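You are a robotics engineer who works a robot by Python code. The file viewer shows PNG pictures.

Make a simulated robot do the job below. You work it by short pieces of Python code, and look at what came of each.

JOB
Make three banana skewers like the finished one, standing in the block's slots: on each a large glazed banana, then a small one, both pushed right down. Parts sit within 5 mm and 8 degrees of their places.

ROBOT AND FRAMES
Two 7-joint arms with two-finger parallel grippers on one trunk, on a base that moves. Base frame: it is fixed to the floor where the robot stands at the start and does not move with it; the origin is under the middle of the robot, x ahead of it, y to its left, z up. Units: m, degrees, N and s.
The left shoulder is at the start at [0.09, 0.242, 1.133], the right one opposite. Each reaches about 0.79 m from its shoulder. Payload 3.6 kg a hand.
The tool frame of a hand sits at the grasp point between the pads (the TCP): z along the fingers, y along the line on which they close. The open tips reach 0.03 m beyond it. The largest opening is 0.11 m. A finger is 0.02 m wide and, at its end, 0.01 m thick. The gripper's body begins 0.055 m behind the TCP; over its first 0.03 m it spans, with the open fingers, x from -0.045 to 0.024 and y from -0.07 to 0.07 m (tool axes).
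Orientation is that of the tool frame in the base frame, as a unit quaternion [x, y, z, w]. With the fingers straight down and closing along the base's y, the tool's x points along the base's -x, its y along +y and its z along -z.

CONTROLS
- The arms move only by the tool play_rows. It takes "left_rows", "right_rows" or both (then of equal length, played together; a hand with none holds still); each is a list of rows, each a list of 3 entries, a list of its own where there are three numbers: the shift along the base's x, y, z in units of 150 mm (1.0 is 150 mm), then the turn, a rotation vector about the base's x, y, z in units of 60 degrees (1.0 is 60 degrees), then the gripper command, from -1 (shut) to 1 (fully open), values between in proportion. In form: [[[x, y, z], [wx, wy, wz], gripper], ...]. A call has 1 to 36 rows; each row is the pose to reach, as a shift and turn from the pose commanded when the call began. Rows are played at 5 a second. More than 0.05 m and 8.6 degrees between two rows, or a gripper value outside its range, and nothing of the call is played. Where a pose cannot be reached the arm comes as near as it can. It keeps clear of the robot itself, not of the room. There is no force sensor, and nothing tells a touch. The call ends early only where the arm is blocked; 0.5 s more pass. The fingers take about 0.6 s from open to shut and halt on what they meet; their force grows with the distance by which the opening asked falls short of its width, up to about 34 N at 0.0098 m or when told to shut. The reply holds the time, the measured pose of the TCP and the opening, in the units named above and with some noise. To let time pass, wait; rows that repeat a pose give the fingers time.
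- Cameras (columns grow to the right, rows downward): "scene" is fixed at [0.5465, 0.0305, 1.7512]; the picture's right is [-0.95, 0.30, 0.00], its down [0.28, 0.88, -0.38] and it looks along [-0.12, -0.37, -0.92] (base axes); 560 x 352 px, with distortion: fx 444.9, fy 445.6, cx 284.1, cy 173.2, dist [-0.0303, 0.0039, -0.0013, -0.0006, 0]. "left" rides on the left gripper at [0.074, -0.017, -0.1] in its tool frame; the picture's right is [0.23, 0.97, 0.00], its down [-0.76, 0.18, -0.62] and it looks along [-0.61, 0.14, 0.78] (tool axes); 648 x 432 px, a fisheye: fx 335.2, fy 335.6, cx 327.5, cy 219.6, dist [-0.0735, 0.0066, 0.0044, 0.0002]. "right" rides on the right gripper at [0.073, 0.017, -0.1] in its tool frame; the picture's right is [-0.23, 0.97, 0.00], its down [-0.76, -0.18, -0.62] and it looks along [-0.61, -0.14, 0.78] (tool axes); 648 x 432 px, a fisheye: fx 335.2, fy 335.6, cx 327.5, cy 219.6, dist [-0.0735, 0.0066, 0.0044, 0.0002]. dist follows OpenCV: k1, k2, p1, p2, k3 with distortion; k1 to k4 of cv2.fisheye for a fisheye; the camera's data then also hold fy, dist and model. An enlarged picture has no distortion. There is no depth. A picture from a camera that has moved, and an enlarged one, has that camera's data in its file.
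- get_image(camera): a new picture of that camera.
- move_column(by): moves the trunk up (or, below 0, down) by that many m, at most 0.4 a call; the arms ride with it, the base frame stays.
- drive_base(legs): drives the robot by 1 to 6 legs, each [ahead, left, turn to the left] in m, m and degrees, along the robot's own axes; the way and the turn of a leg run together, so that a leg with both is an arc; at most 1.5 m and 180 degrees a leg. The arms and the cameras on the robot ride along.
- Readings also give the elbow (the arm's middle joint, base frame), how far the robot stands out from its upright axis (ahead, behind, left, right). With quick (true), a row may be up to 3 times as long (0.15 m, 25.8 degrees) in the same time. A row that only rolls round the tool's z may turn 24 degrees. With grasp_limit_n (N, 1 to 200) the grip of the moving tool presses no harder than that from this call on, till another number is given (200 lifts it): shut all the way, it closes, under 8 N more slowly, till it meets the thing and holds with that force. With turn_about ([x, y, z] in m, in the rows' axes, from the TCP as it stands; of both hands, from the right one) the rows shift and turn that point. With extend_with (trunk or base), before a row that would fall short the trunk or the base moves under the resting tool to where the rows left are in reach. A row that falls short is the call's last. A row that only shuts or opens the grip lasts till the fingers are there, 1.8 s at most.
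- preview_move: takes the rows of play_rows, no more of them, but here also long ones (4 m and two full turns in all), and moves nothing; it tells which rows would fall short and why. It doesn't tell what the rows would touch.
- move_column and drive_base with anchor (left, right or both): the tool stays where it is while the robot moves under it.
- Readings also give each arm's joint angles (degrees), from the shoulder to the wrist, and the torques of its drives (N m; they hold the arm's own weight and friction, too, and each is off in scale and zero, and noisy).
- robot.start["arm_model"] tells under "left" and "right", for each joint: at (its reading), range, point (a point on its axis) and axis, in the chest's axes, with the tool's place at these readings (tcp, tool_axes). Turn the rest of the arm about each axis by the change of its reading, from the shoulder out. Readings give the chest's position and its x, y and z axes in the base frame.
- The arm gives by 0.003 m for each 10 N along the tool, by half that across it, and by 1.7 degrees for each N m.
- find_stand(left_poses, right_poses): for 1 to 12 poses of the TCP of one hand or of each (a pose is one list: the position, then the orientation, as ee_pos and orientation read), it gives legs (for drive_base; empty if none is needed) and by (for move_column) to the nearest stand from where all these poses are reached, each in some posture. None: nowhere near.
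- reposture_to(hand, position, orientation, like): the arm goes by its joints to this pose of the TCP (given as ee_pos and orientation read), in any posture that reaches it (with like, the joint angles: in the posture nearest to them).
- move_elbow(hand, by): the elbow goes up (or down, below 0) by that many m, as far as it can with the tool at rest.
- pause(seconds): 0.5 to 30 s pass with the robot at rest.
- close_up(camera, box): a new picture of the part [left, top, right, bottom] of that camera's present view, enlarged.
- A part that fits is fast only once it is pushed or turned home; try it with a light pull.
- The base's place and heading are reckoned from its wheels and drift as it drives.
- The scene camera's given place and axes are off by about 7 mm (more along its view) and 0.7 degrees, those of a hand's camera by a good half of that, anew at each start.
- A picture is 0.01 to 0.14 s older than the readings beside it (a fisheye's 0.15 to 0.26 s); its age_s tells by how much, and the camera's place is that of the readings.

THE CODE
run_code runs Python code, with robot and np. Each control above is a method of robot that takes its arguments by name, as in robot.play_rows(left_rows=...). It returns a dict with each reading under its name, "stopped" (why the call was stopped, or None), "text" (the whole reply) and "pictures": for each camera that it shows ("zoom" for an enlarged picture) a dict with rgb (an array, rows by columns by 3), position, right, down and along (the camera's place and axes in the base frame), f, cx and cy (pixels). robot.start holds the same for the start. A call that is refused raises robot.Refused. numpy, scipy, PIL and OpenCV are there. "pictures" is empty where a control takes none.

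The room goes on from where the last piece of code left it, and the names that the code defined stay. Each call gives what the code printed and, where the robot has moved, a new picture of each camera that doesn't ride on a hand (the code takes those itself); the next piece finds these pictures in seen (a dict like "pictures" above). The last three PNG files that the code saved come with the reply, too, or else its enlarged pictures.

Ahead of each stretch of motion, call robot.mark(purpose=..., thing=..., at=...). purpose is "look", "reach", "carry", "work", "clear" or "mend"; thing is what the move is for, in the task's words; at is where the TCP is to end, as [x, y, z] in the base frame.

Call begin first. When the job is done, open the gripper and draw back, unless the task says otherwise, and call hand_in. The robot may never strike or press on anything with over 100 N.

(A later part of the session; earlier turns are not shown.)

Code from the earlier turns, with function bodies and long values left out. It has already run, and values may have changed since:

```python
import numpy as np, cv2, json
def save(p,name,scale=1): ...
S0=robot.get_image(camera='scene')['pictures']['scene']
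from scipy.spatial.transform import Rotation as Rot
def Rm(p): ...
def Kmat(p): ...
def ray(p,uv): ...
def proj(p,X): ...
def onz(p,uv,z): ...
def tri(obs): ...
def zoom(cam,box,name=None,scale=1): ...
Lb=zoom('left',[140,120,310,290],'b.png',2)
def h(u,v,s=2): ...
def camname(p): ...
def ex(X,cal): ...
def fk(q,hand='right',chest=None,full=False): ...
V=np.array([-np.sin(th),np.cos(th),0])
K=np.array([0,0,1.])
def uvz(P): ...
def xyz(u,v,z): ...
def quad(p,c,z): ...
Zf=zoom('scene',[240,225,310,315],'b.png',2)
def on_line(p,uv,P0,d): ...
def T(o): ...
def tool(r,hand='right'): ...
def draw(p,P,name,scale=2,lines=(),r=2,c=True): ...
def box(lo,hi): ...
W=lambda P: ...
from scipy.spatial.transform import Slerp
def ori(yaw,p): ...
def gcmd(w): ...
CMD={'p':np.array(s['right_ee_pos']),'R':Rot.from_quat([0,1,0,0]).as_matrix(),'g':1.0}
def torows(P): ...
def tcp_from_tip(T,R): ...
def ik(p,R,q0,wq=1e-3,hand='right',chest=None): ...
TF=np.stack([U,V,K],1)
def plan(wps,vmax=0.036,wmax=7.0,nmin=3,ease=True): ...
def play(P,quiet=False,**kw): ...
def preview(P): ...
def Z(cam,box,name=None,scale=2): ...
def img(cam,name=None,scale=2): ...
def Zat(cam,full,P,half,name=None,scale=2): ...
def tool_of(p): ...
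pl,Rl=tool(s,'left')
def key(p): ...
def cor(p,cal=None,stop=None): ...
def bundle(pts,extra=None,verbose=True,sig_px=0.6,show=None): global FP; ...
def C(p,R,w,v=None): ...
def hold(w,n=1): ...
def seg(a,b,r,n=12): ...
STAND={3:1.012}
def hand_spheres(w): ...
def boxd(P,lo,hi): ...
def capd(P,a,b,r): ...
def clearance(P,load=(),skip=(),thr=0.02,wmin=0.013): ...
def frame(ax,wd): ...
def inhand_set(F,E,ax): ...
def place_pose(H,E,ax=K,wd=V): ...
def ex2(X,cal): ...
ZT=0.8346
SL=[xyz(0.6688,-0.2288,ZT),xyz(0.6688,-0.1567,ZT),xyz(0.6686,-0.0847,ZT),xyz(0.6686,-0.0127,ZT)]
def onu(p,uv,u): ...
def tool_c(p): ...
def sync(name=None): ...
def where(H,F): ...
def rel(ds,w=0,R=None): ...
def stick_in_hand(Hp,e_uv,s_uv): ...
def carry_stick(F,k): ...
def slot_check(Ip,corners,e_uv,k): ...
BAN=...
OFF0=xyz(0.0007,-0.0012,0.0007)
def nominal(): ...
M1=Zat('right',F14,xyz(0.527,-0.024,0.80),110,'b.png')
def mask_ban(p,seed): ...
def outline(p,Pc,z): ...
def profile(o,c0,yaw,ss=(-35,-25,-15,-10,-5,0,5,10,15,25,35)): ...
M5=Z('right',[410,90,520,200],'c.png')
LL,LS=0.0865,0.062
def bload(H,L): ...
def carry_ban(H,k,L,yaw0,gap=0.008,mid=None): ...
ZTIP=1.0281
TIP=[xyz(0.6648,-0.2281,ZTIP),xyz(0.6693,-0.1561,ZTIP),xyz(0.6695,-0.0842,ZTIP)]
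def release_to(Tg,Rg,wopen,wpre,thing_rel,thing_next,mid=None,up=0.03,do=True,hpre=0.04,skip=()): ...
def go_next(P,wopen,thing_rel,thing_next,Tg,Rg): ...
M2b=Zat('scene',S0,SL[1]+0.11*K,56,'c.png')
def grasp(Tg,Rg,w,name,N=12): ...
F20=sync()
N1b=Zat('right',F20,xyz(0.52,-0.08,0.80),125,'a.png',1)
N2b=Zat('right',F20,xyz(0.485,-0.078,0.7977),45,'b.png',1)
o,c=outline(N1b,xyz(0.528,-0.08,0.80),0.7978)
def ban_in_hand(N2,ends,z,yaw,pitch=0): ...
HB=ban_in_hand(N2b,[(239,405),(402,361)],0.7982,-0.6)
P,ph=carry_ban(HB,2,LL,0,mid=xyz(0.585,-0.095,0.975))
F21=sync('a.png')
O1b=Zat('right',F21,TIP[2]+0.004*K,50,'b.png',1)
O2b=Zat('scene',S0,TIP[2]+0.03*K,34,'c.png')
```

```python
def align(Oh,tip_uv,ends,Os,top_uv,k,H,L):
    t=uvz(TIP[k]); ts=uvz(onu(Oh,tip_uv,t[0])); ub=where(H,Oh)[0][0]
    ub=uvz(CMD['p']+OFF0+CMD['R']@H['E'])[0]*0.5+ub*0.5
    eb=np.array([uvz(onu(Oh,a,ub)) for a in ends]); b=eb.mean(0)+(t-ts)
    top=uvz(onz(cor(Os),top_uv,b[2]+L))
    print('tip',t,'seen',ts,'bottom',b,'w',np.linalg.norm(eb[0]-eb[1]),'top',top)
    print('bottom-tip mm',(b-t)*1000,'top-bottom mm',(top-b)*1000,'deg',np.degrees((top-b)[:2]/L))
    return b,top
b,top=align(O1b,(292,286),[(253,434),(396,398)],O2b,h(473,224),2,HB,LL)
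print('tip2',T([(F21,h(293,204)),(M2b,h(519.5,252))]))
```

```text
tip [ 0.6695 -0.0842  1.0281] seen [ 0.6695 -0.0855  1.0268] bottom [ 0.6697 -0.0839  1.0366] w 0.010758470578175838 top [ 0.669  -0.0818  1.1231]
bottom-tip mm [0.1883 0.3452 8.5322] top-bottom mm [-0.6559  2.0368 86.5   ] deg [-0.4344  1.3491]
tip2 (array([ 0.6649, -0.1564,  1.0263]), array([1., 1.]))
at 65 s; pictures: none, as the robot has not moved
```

```python
ZSH=0.8555
def thread(b,top,k,zend,L,lean=None,gain=0.75,over=0.0012):
    t=uvz(TIP[k]); s0=uvz(SL[k])
    line=lambda z: s0+(t-s0)*(z-ZT)/(t[2]-ZT)
    sd=(t-s0)/np.linalg.norm(t-s0); a=(top-b)/np.linalg.norm(top-b)
    def pose(bp,dirn):
        dR=Rot.from_rotvec(TF@np.cross(a,dirn)*gain).as_matrix()
        piv=xyz(*b)-OFF0
        return xyz(*bp)-OFF0+dR@(CMD['p']-piv),dR@CMD['R']
    up=np.array([0,0,1.]); mid=(sd+up)/np.linalg.norm(sd+up)
    p1,R1=pose(t+[0,0,0.001],mid); p2,R2=pose(line(t[2]-0.014),mid)
    e=s0+(line(zend)-s0)*0.5
    p3,R3=pose([e[0],e[1],zend+0.012],up if zend<0.9 else mid); p4,R4=pose([e[0],e[1],zend-over],up if zend<0.9 else mid)
    return plan([(p1,R1,-1.,0.006),(p2,R2,-1.,0.008),(p3,R3,-1.,0.018),(p4,R4,-1.,0.006)]),p4
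nominal()
P,pe=thread(b,top,2,ZSH,LL); clearance(P,wmin=0.03,skip=('stick3',)); preview(P); print([np.round(uvz(p[0]-CMD['p'])*1000,1).tolist() for p in P])
robot.mark(purpose='work',thing='large glazed banana',at=pe.tolist())
r=play(P)
F22=sync('a.png'); print(where(HB,F22))
O4b=Zat('right',F22,SL[2]+0.02*K,50,'b.png',1)
```

```text
clear: 15 {('finger', 'fruit2'): (0.0191, 10)}
preview: 15 every row is in reach
[[0.1, -0.5, -2.1], [0.2, -1.1, -7.5], [0.1, -1.1, -14.7], [0.1, -1.2, -23.8], [0.0, -1.2, -37.5], [-0.1, -1.3, -55.5], [-0.2, -1.3, -76.4], [-0.4, -1.4, -98.6], [-0.5, -1.5, -120.4], [-0.7, -1.6, -140.4], [-0.7, -1.6, -156.9], [-0.8, -1.6, -168.5], [-0.8, -1.6, -175.9], [-0.8, -1.6, -180.7], [-0.8, -1.6, -182.3]]
rows 15 stopped None t 68.0 uvz [ 0.6503 -0.0864  0.9034] err mm [1.8 1.5 3.4] rot err [-0.05 -0.28 -0.15] w 0.0311
  q [53.1, 40.5, -70.3, 106.0, -10.4, -86.8, 118.7] tau [14.31, 0.49, 3.49, 2.45, -0.01, 0.0, 0.0] elbow [0.2668, -0.4212, 0.9523] chest [0.0708, -0.0009, 1.1365]
tool [ 0.6489 -0.0884  0.9027] off mm [ 0.5 -0.6  2.7] rot [-0.22 -0.39 -0.19]
(array([ 0.6685, -0.0846,  0.8559]), array([-0.0012, -0.0138,  0.9999]))
at 68 s; pictures: scene, a.png, b.png
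```

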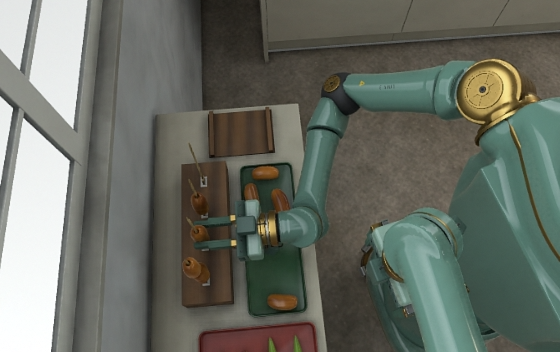

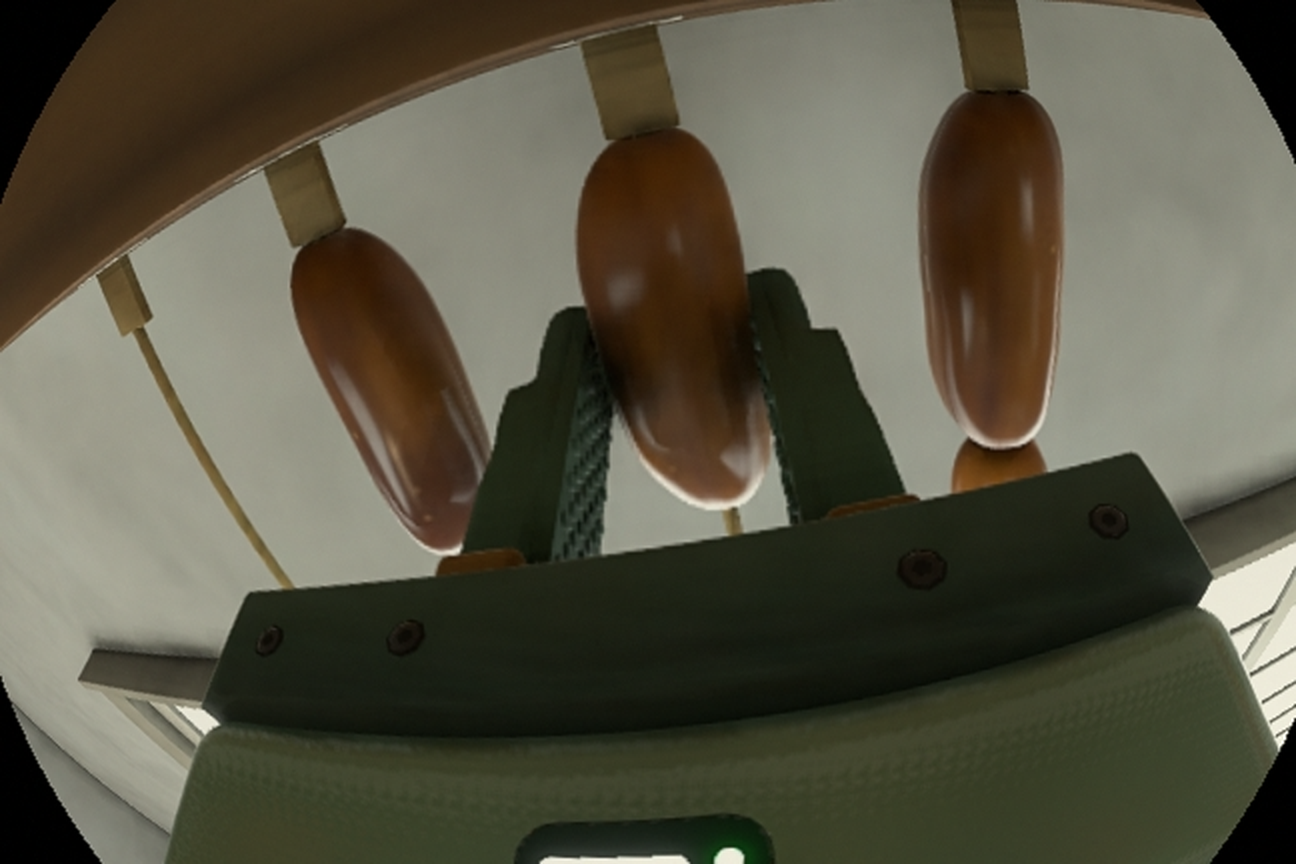

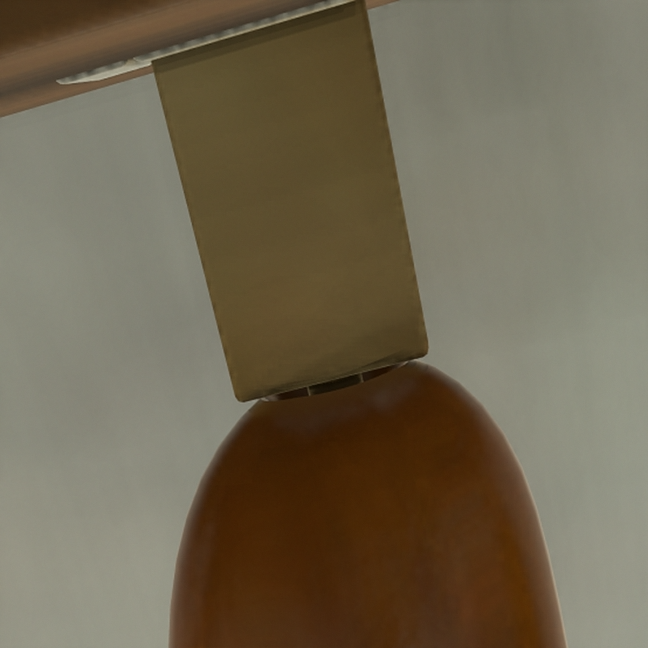

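```python
STAND[2]=0.943
Zr=Z('scene',[270,300,310,325],'a.png')
for z in (0.788,0.790,0.792):
    print(z,'M5 outer',quad(M5,[(908,600),(560,1100)],z)[:,1],'inner',quad(M5,[(885,600)],z)[1],'Lb',quad(Lb,[(1120,640)],z)[1],quad(Lb,[(1108,640)],z)[1])
o,c=outline(Zf,xyz(0.516,0.04,0.797),0.7965); profile(o,np.array([0.516,0.0393]),-6.5,ss=(-25,-10,0,10,25))
o,c=outline(Lb,xyz(0.516,0.04,0.797),0.7965); profile(o,np.array([0.516,0.0393]),-6.5,ss=(-25,-10,0,10,25))
# corner of the rim, for its height
print(T([(M5,h(1084,262)),(Lb,h(1200,440))]))
```

```text
0.788 M5 outer [0.0646 0.065 ] inner 0.06327882126494129 Lb 0.06652427538021667 0.06427721115466944
0.79 M5 outer [0.0633 0.0637] inner 0.06199626905341373 Lb 0.06619200885445779 0.06395764136974497
0.792 M5 outer [0.062  0.0624] inner 0.060713716841886194 Lb 0.06585974232869886 0.06363807158482054
extent -30.5 31.6 end y -0.3 -1.1
-25 lo -11.2 hi 12.8 mid 0.8 w 23.9
-10 lo -13.4 hi 17.3 mid 1.9 w 30.7
0 lo -13.7 hi 17.5 mid 1.9 w 31.2
10 lo -14.5 hi 16.8 mid 1.1 w 31.2
25 lo -13.0 hi 11.5 mid -0.8 w 24.5
extent -33.2 36.1 end y -1.2 0.0
-25 lo -12.0 hi 12.7 mid 0.4 w 24.6
-10 lo -13.2 hi 17.4 mid 2.1 w 30.6
0 lo -13.5 hi 18.1 mid 2.3 w 31.6
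10 lo -14.1 hi 17.7 mid 1.8 w 31.7
25 lo -12.8 hi 13.9 mid 0.6 w 26.7
(array([0.471 , 0.0614, 0.791 ]), array([2.2, 2.2]))
at 68 s; pictures: a.png
```

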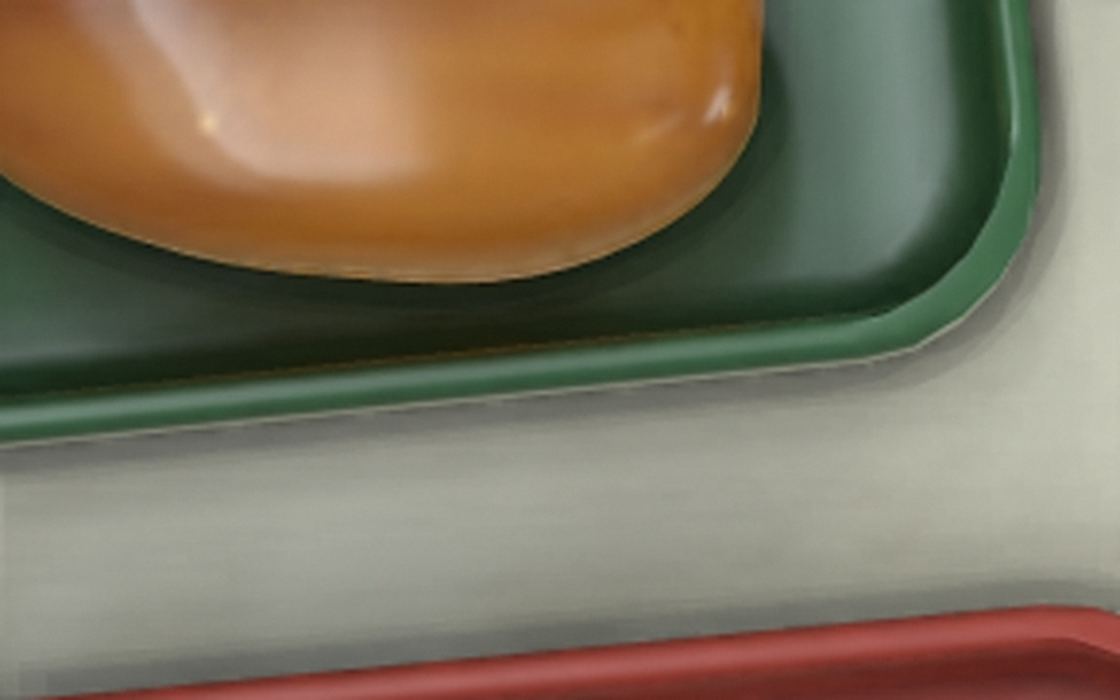

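```python
for z in (0.786,0.788,0.790,0.792):
    print(z,'scene inner/outer',quad(Zr,[(500,354),(500,396)],z)[:,1],'M5',quad(M5,[(885,600),(908,600)],z)[:,1])
print('M1 pose err: L3 near',quad(M1,[(533,287)],0.7987))
print([T([(M5,h(*a)),(Zr,h(*b_))]) for a,b_ in (((1037,257),(912,302)),((1021,195),(968,256)),((988,150),(1003,195)),((1084,232),(968,318)),((1066,165),(1012,262)))])
LH=np.array([uvz(pl+Rl@(a[0]*[1,-1,1])) for a in hand_spheres(0.11)]); LHr=np.array([a[1] for a in hand_spheres(0.11)])
def left_clear(P):
    m=9
    for p,R,g in P:
        S=hand_spheres(max((g+1)*.055,.03)); Q=uvz(np.array([a[0] for a in S])@R.T+p+OFF0); rr=np.array([a[1] for a in S])
        m=min(m,(np.linalg.norm(Q[:,None]-LH[None],axis=2)-rr[:,None]-LHr[None]).min())
    print('left hand clearance',round(m,3))
Rg=ori(-8.0,0); n_=xyz(-np.sin(np.radians(-6.5)),np.cos(np.radians(-6.5)),0)
Tg=xyz(0.516,0.0393,0.7915)+0.002*n_
P=release_to(Tg,Rg,0.050,0.046,'','',up=0.03,mid=xyz(0.575,-0.045,0.915),hpre=0.033); left_clear(P)
```

```text
0.786 scene inner/outer [0.0622 0.0652] M5 [0.0646 0.0659]
0.788 scene inner/outer [0.0624 0.0654] M5 [0.0633 0.0646]
0.79 scene inner/outer [0.0625 0.0655] M5 [0.062  0.0633]
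0.792 scene inner/outer [0.0627 0.0657] M5 [0.0607 0.062 ]
M1 pose err: L3 near [ 0.4906 -0.0469  0.7987]
[(array([0.473 , 0.0611, 0.7831]), array([2.6, 2.6])), (array([0.4694, 0.058 , 0.783 ]), array([1.5, 1.5])), (array([0.4672, 0.0539, 0.7843]), array([0.7, 0.7])), (array([0.4699, 0.0626, 0.7836]), array([1.6, 1.6])), (array([0.4667, 0.0588, 0.7841]), array([1.1, 1.1]))]
clear: 17 {('finger', 'stick3'): (0.0162, 0), ('finger', 'fruit3'): (0.0002, 0), ('finger', 'fruit2'): (0.0121, 0), ('wrist', 'lefthand'): (-0.0167, 6), ('cam', 'lefthand'): (0.0114, 13)}
preview: 17 every row is in reach
left hand clearance 0.018
at 68 s; pictures: scene
```

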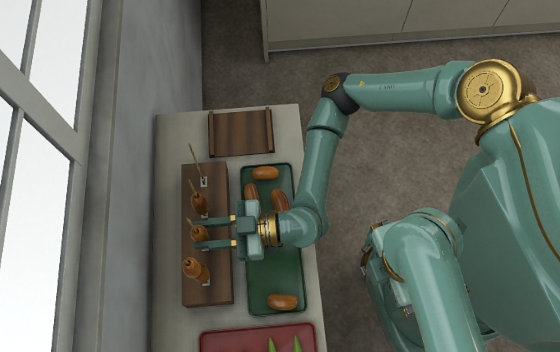

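```python
Tg[2]=0.7912
P=release_to(Tg,Rg,0.050,0.046,'','',up=0.025,mid=xyz(0.585,-0.075,0.905),hpre=0.033); left_clear(P)
r=go_next(P,0.050,'large glazed banana','small glazed banana',Tg,Rg)
```

```text
clear: 17 {('finger', 'stick3'): (0.0161, 0), ('finger', 'fruit3'): (0.0001, 0), ('finger', 'fruit2'): (0.0121, 0), ('wrist', 'lefthand'): (-0.0012, 6), ('cam', 'lefthand'): (0.0145, 13)}
preview: 17 every row is in reach
left hand clearance 0.035
rows 1 stopped None t 68.5 uvz [ 0.6493 -0.0875  0.9005] err mm [0.9 0.3 0.5] rot err [-0.16 -0.05 -0.24] w 0.0501
  q [53.0, 40.4, -70.4, 105.8, -10.3, -86.7, 118.7] tau [17.29, 1.11, 5.19, 2.77, -1.1, -0.44, -0.05] elbow [0.2659, -0.4228, 0.9508] chest [0.0712, -0.0009, 1.1363]
rows 17 stopped None t 72.5 uvz [0.5151 0.0429 0.8545] err mm [-0.5  0.4  1. ] rot err [-0.23 -0.01  0.18] w 0.047
  q [67.2, 15.5, -58.9, 90.7, 108.1, -138.2, 133.4] tau [21.12, -1.44, 4.63, 2.82, 0.2, -0.13, -0.13] elbow [0.3535, -0.3037, 0.9729] chest [0.0715, -0.0008, 1.1358]
at 73 s; pictures: scene
```

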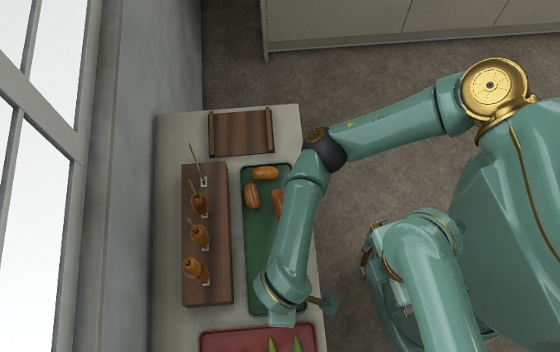

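```python
F23=sync('a.png')
M1c=Zat('right',F23,xyz(0.516,0.04,0.797),100,'b.png')
M2c=Zat('scene',S0,SL[1]+0.15*K+0.02*V,50,'c.png')
o,c=outline(M1c,xyz(0.516,0.04,0.797),0.7967); profile(o,uvz(Tg)[:2],-8,ss=(-25,-15,-10,-5,0,5,10,15,25))
```

```text
tool [0.5152 0.0418 0.8545] off mm [-0.3 -0.7  1. ] rot [-0.39 -0.12  0.21]
extent -31.4 35.9 end y -3.3 -4.0
-25 lo -15.0 hi 9.6 mid -2.7 w 24.6
-15 lo -16.8 hi 13.7 mid -1.5 w 30.5
-10 lo -16.8 hi 14.4 mid -1.2 w 31.1
-5 lo -16.6 hi 14.6 mid -1.0 w 31.2
0 lo -16.7 hi 14.2 mid -1.3 w 30.9
5 lo -17.0 hi 14.1 mid -1.5 w 31.1
10 lo -17.2 hi 14.0 mid -1.6 w 31.2
15 lo -17.2 hi 13.5 mid -1.9 w 30.6
25 lo -16.1 hi 10.5 mid -2.8 w 26.7
at 73 s; pictures: a.png, b.png, c.png
```

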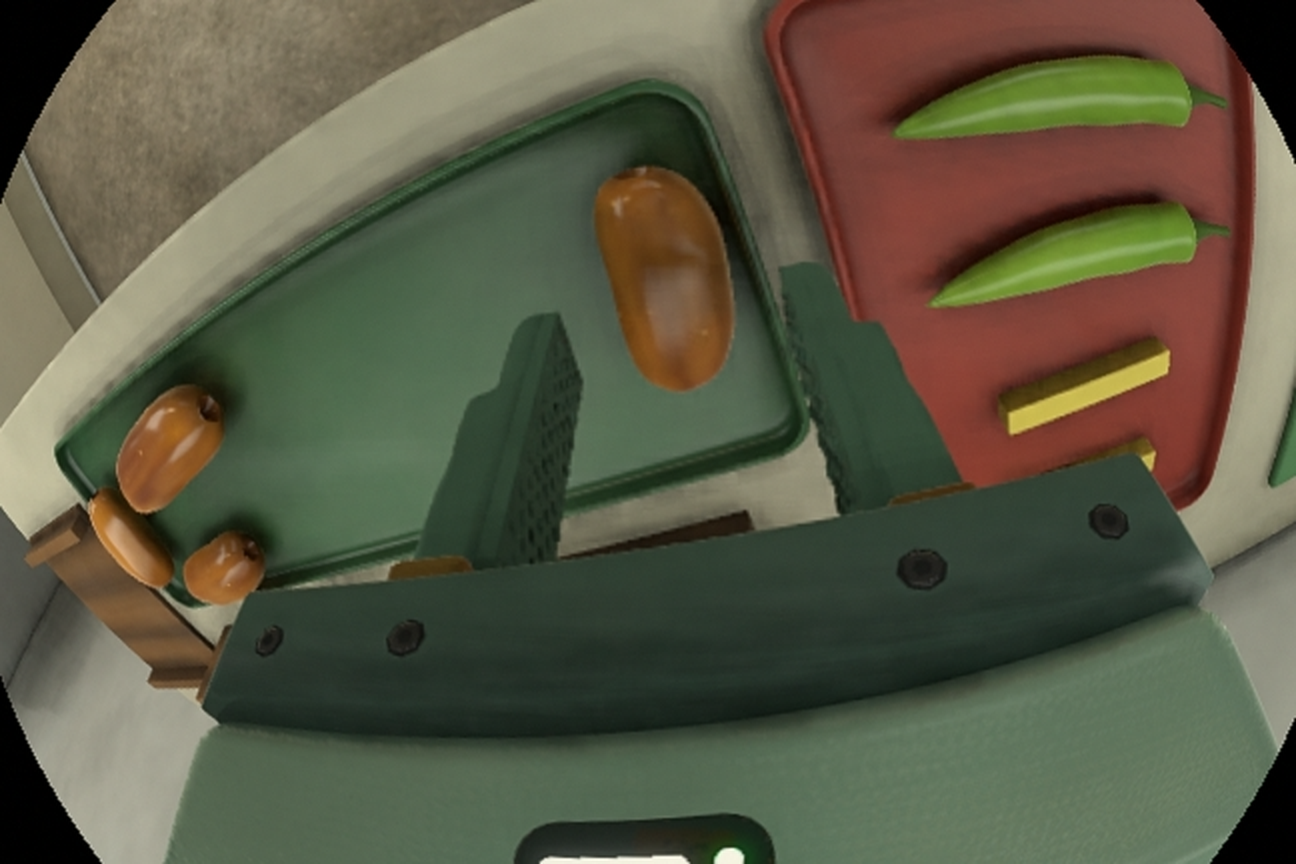

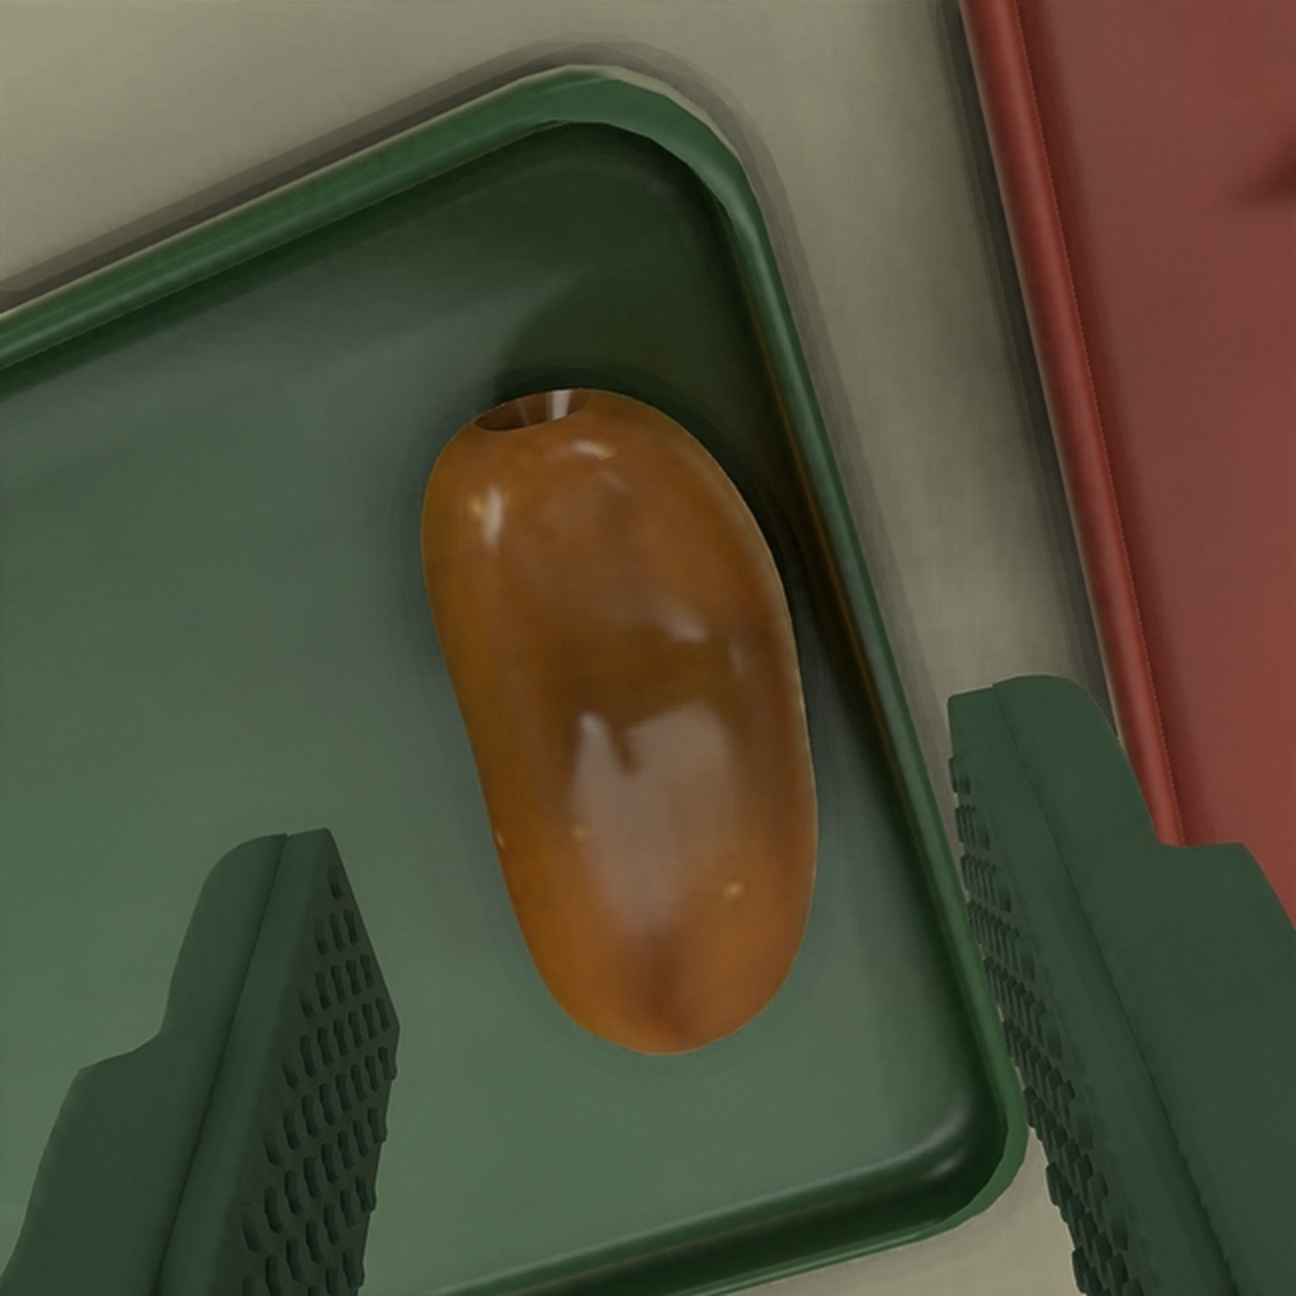

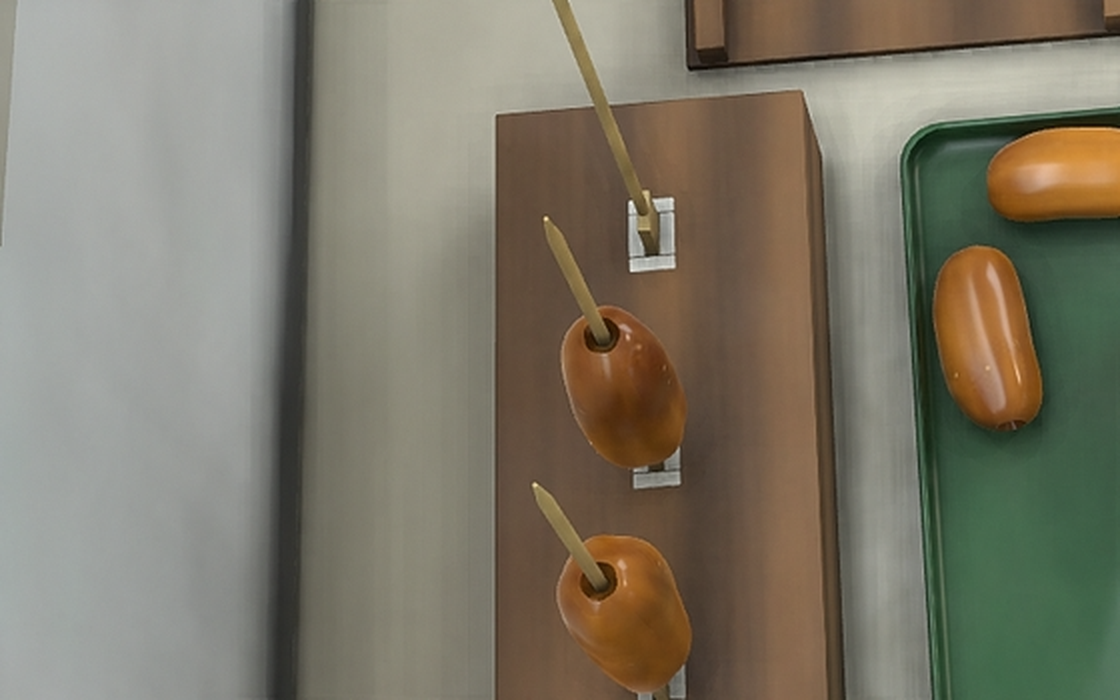

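```python
tt=onz(cor(M2c),[h(546,218),h(535,485)],ZTIP); print(uvz(tt)); TIP[1]=tt[0]; TIP[2]=tt[1]
n8=xyz(-np.sin(np.radians(-8)),np.cos(np.radians(-8)),0)
Tg=Tg-0.0013*n8; Tg[2]=0.7908
Rg=ori(-8.5,0)
r=grasp(Tg,Rg,0.042,'S3',10)
```

```text
[[ 0.665  -0.1553  1.0281]
 [ 0.668  -0.0849  1.0281]]
tool [0.5152 0.0418 0.8545] off mm [-0.3 -0.7  1. ] rot [-0.39 -0.12  0.21]
clear: 4 {('finger', 'table'): (0.0099, 3)}
rows 5 stopped None t 75.1 uvz [0.5165 0.0415 0.8211] err mm [0.1 0.8 1. ] rot err [0.18 0.02 0.2 ] w 0.0278
  q [61.5, 14.5, -56.0, 88.7, 99.7, -134.6, 127.6] tau [18.95, -1.48, 3.28, 3.02, 0.15, -0.17, 0.02] elbow [0.3363, -0.2956, 0.9461] chest [0.0711, -0.0008, 1.1363]
at 75 s; pictures: scene
```

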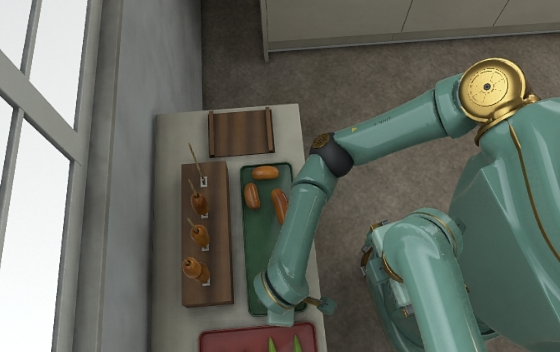

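```python
F24=sync()
N1c=Zat('right',F24,xyz(0.512,0.04,0.797),100,'a.png')
N2c=Zat('right',F24,xyz(0.485,0.042,0.797),45,'b.png',1)
o,c=outline(N1c,xyz(0.516,0.04,0.797),0.7967); profile(o,uvz(Tg)[:2],-8,ss=(-25,-15,-10,-5,0,5,10,15,25))
```

```text
tool [0.5158 0.0401 0.8215] off mm [-0.6 -0.5  1.4] rot [0.02 0.03 0.16]
extent -31.9 36.8 end y -2.0 -2.9
-25 lo -12.9 hi 10.5 mid -1.2 w 23.4
-15 lo -14.6 hi 14.2 mid -0.2 w 28.8
-10 lo -14.6 hi 15.0 mid 0.2 w 29.7
-5 lo -13.6 hi 14.6 mid 0.5 w 28.2
0 lo -11.9 hi 14.8 mid 1.4 w 26.7
5 lo -10.7 hi 14.7 mid 2.0 w 25.4
10 lo -12.0 hi 14.5 mid 1.3 w 26.6
15 lo -15.1 hi 13.6 mid -0.8 w 28.7
25 lo -14.4 hi 11.1 mid -1.7 w 25.4
at 75 s; pictures: a.png, b.png
```

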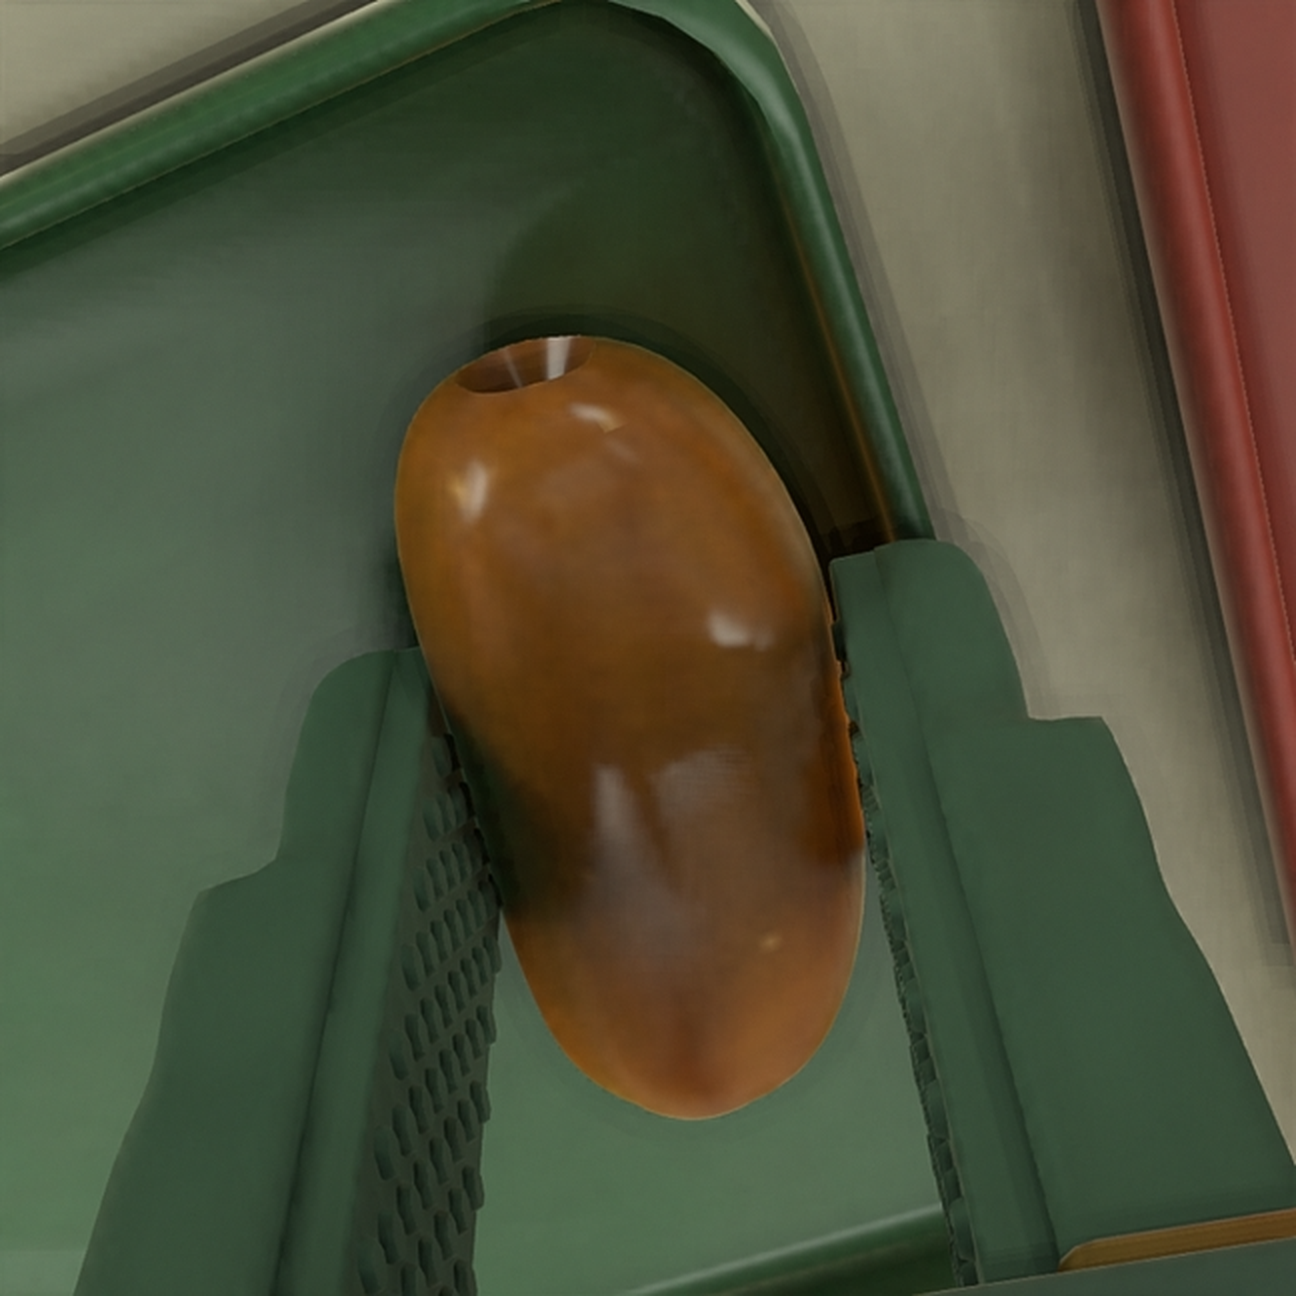

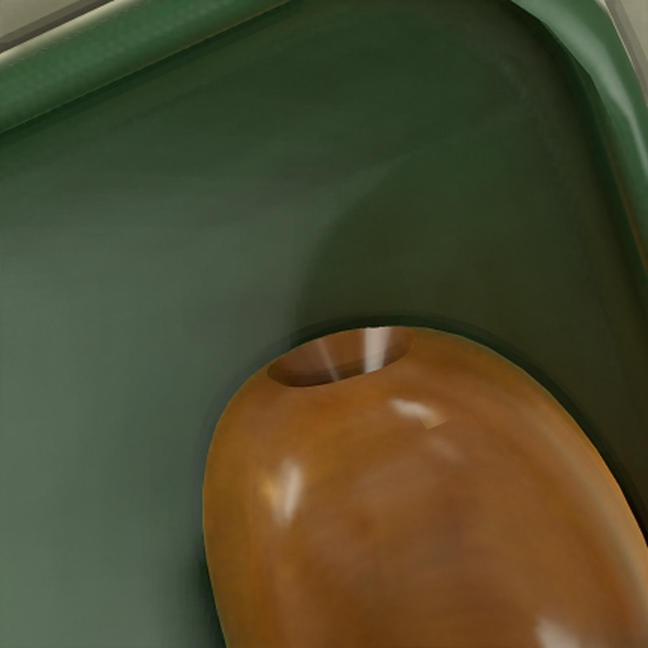

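```python
HB=ban_in_hand(N2c,[(267,374),(414,337)],0.7970,-8.6)
BAN.pop('S3')
def carry_ban(H,k,L,gap=0.008,mid=None,fr=0.52,first=(0,0,0.04)):
    nominal(); tp,tR=CMD['p']+OFF0,CMD['R']
    ph,Rh=place_pose(H,TIP[k]+gap*K)
    sl=Slerp([0,1],Rot.from_matrix([tR,Rh]))
    wps=[C(tp+xyz(*first),sl(0.03).as_matrix(),0,0.025),C(mid,sl(fr).as_matrix(),0),C(ph+xyz(-0.016,0,0.014),sl(0.95).as_matrix(),0),C(ph+0.006*K,Rh,0,0.015),C(ph,Rh,0,0.008)]
    return plan(wps),ph
P,ph=carry_ban(HB,2,LS,mid=xyz(0.585,-0.08,0.975),fr=0.45,first=(0.002,-0.006,0.04)); clearance(P,bload(HB,LS),wmin=0.028,thr=0.03); preview(P); left_clear(P)
```

```text
hole [0.4856 0.0422 0.797 ] 0.009450914565477917
{'E': array([ 0.03  , -0.0026,  0.0246]), 'ax': array([-1.    , -0.0008, -0.0037])}
clear: 18 {('load', 'table'): (0.0036, 0), ('finger', 'table'): (0.0145, 0), ('cam', 'lefthand'): (0.016, 4), ('wrist', 'lefthand'): (0.001, 12), ('load', 'fruit3'): (0.028, 7), ('load', 'stick3'): (-0.0055, 17), ('finger', 'stick3'): (0.0218, 17)}
preview: 18 every row is in reach
left hand clearance 0.034
at 75 s; pictures: scene
```

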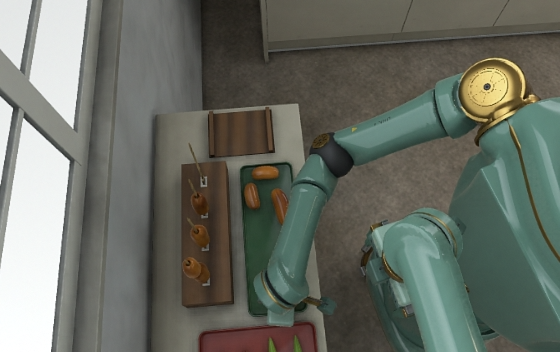

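```python
robot.mark(purpose='carry',thing='small glazed banana',at=(ph-0.094*K).tolist())
r=play(P)
```

```text
rows 18 stopped None t 79.1 uvz [ 0.6453 -0.0803  1.0668] err mm [2.5 0.8 1.3] rot err [-0.07  0.1   0.11] w 0.0278
  q [71.6, 44.0, -67.8, 121.1, 14.9, -101.2, 110.0] tau [18.68, 1.31, 5.81, 1.8, -1.2, -0.3, -0.1] elbow [0.3063, -0.4394, 1.0214] chest [0.0706, 0.0013, 1.1367]
at 79 s; pictures: scene
```

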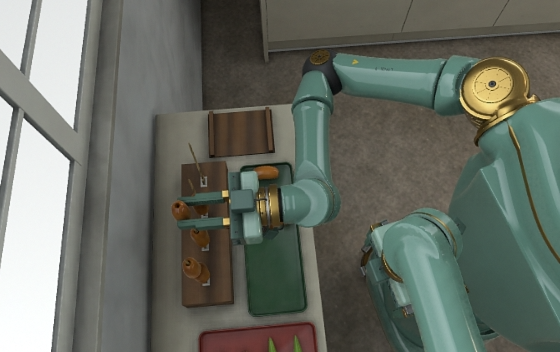

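```python
F25=sync('a.png'); print(where(HB,F25))
O1c=Zat('right',F25,TIP[2]+0.004*K,50,'b.png',1)
O2c=Zat('scene',S0,TIP[2]+0.03*K,34,'c.png')
```

```text
tool [ 0.6451 -0.0821  1.065 ] off mm [ 2.3 -1.  -0.5] rot [-0.08  0.05 -0.02]
(array([ 0.6695, -0.0848,  1.0349]), array([0.0009, 0.0015, 1.    ]))
at 79 s; pictures: a.png, b.png, c.png
```

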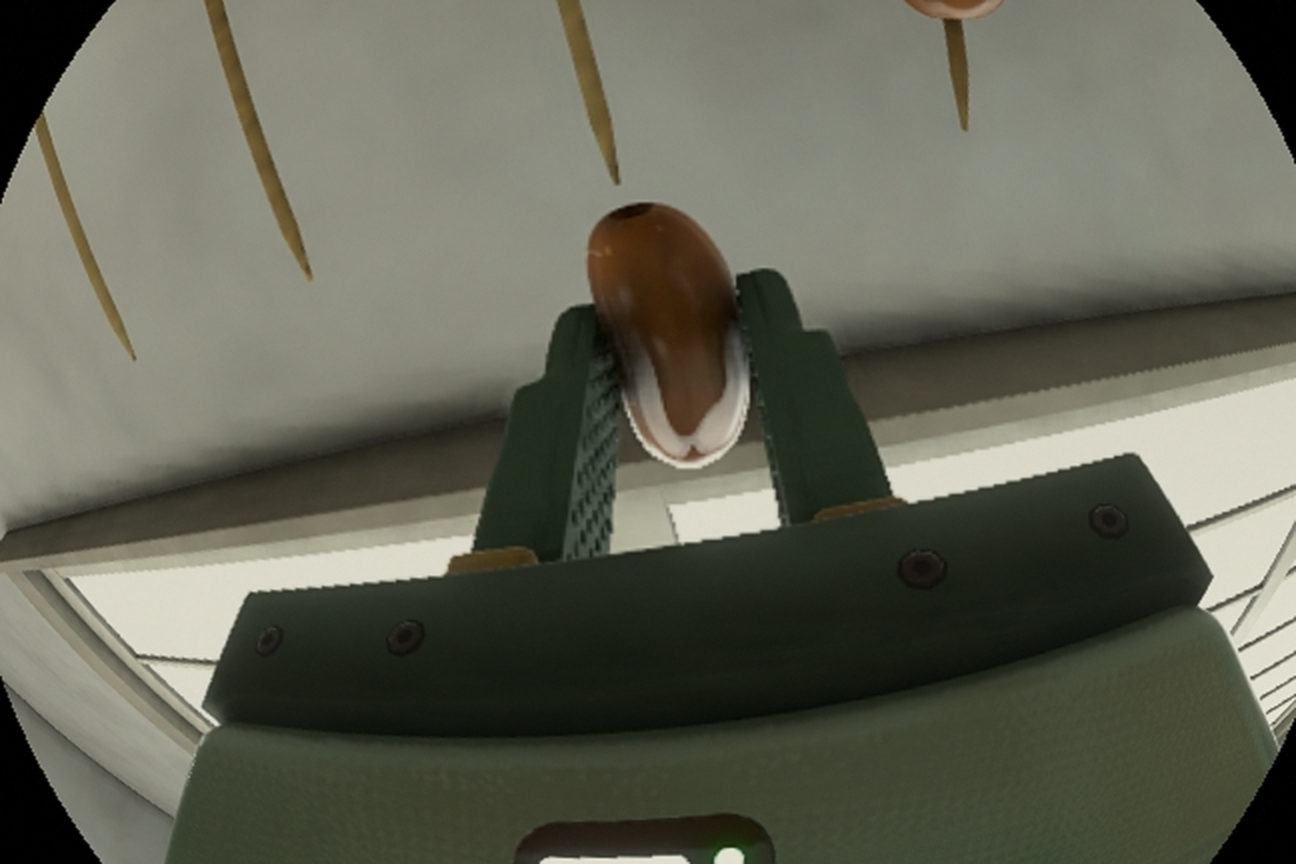

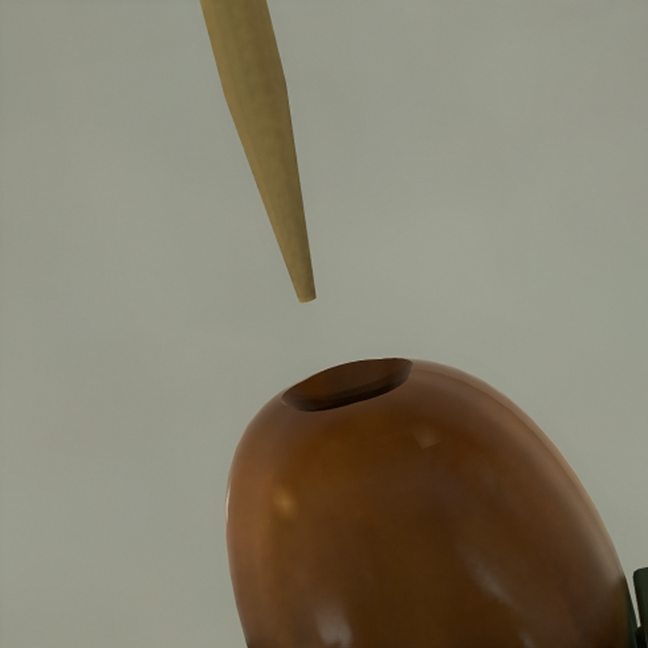

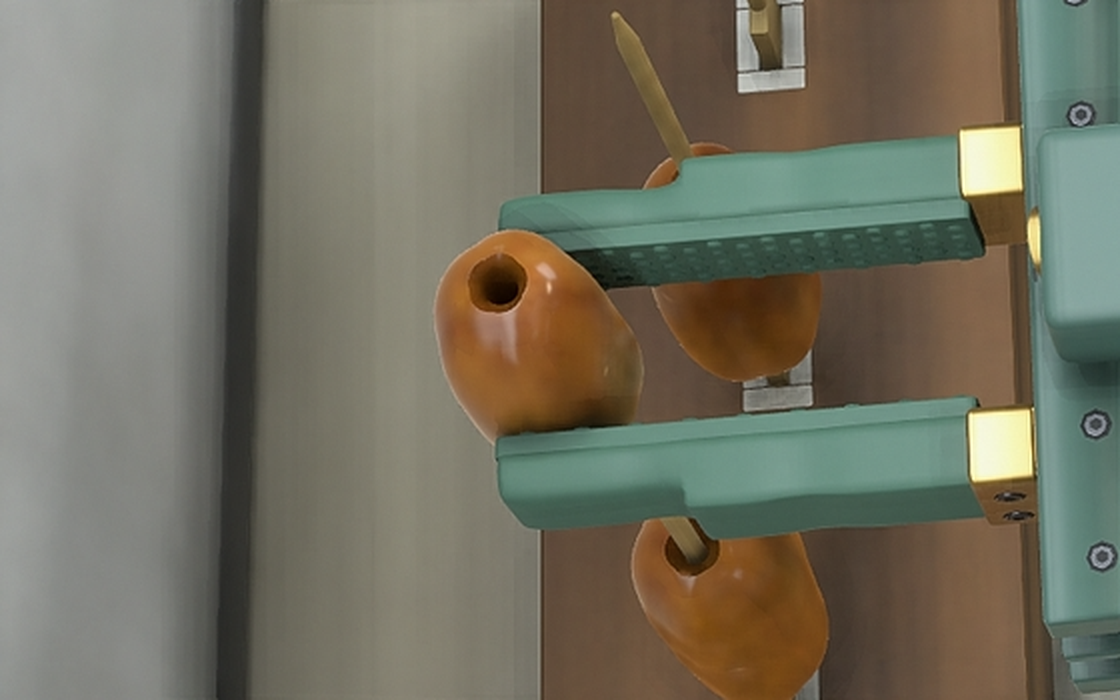

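```python
b,top=align(O1c,(307,300),[(281,400),(413,366)],O2c,h(497,282),2,HB,LS)
print('junction of finished', uvz(onu(F22,h(1005,447),0.669)))
```

```text
tip [ 0.668  -0.0849  1.0281] seen [ 0.668  -0.0858  1.0284] bottom [ 0.6688 -0.0838  1.0343] w 0.009566725957984329 top [ 0.6699 -0.0836  1.0963]
bottom-tip mm [0.7688 1.1463 6.2185] top-bottom mm [ 1.1365  0.1979 62.    ] deg [1.0503 0.1829]
junction of finished [ 0.669  -0.0115  0.945 ]
at 79 s; pictures: none, as the robot has not moved
```

```python
b=b+np.array([0.0006,0,0.0002]); nominal()
P,pe=thread(b,top,2,0.942,LS); clearance(P,wmin=0.028,skip=('stick3',)); preview(P); print([np.round(uvz(p[0]-CMD['p'])*1000,1).tolist() for p in P])
robot.mark(purpose='work',thing='small glazed banana',at=pe.tolist())
r=play(P)
F26=sync('a.png'); print(where(HB,F26))
O4c=Zat('right',F26,SL[2]+0.107*K,50,'b.png',1)
```

```text
clear: 10 {('wrist', 'lefthand'): (0.0197, 1), ('finger', 'fruit3'): (0.0149, 9)}
preview: 10 every row is in reach
[[-0.9, -0.7, -2.0], [-1.6, -1.2, -7.3], [-1.6, -1.2, -14.6], [-1.5, -1.2, -25.2], [-1.4, -1.2, -44.1], [-1.3, -1.1, -65.3], [-1.2, -1.1, -80.4], [-1.2, -1.1, -88.3], [-1.2, -1.1, -93.0], [-1.2, -1.1, -93.9]]
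rows 10 stopped None t 81.4 uvz [ 0.6436 -0.0821  0.9727] err mm [ 1.9 -0.   1.1] rot err [-0.19  0.14  0.1 ] w 0.0278
  q [63.5, 43.4, -75.2, 114.2, -0.6, -95.8, 119.0] tau [17.75, 0.81, 5.51, 2.09, -1.45, -0.43, -0.1] elbow [0.2893, -0.4359, 0.9871] chest [0.0709, 0.0006, 1.1381]
tool [ 0.6438 -0.0843  0.9721] off mm [ 2.2 -2.2  0.5] rot [-0.34 -0.06 -0.11]
(array([ 0.6686, -0.0871,  0.9422]), array([-0.0087,  0.003 ,  1.    ]))
at 81 s; pictures: scene, a.png, b.png
```

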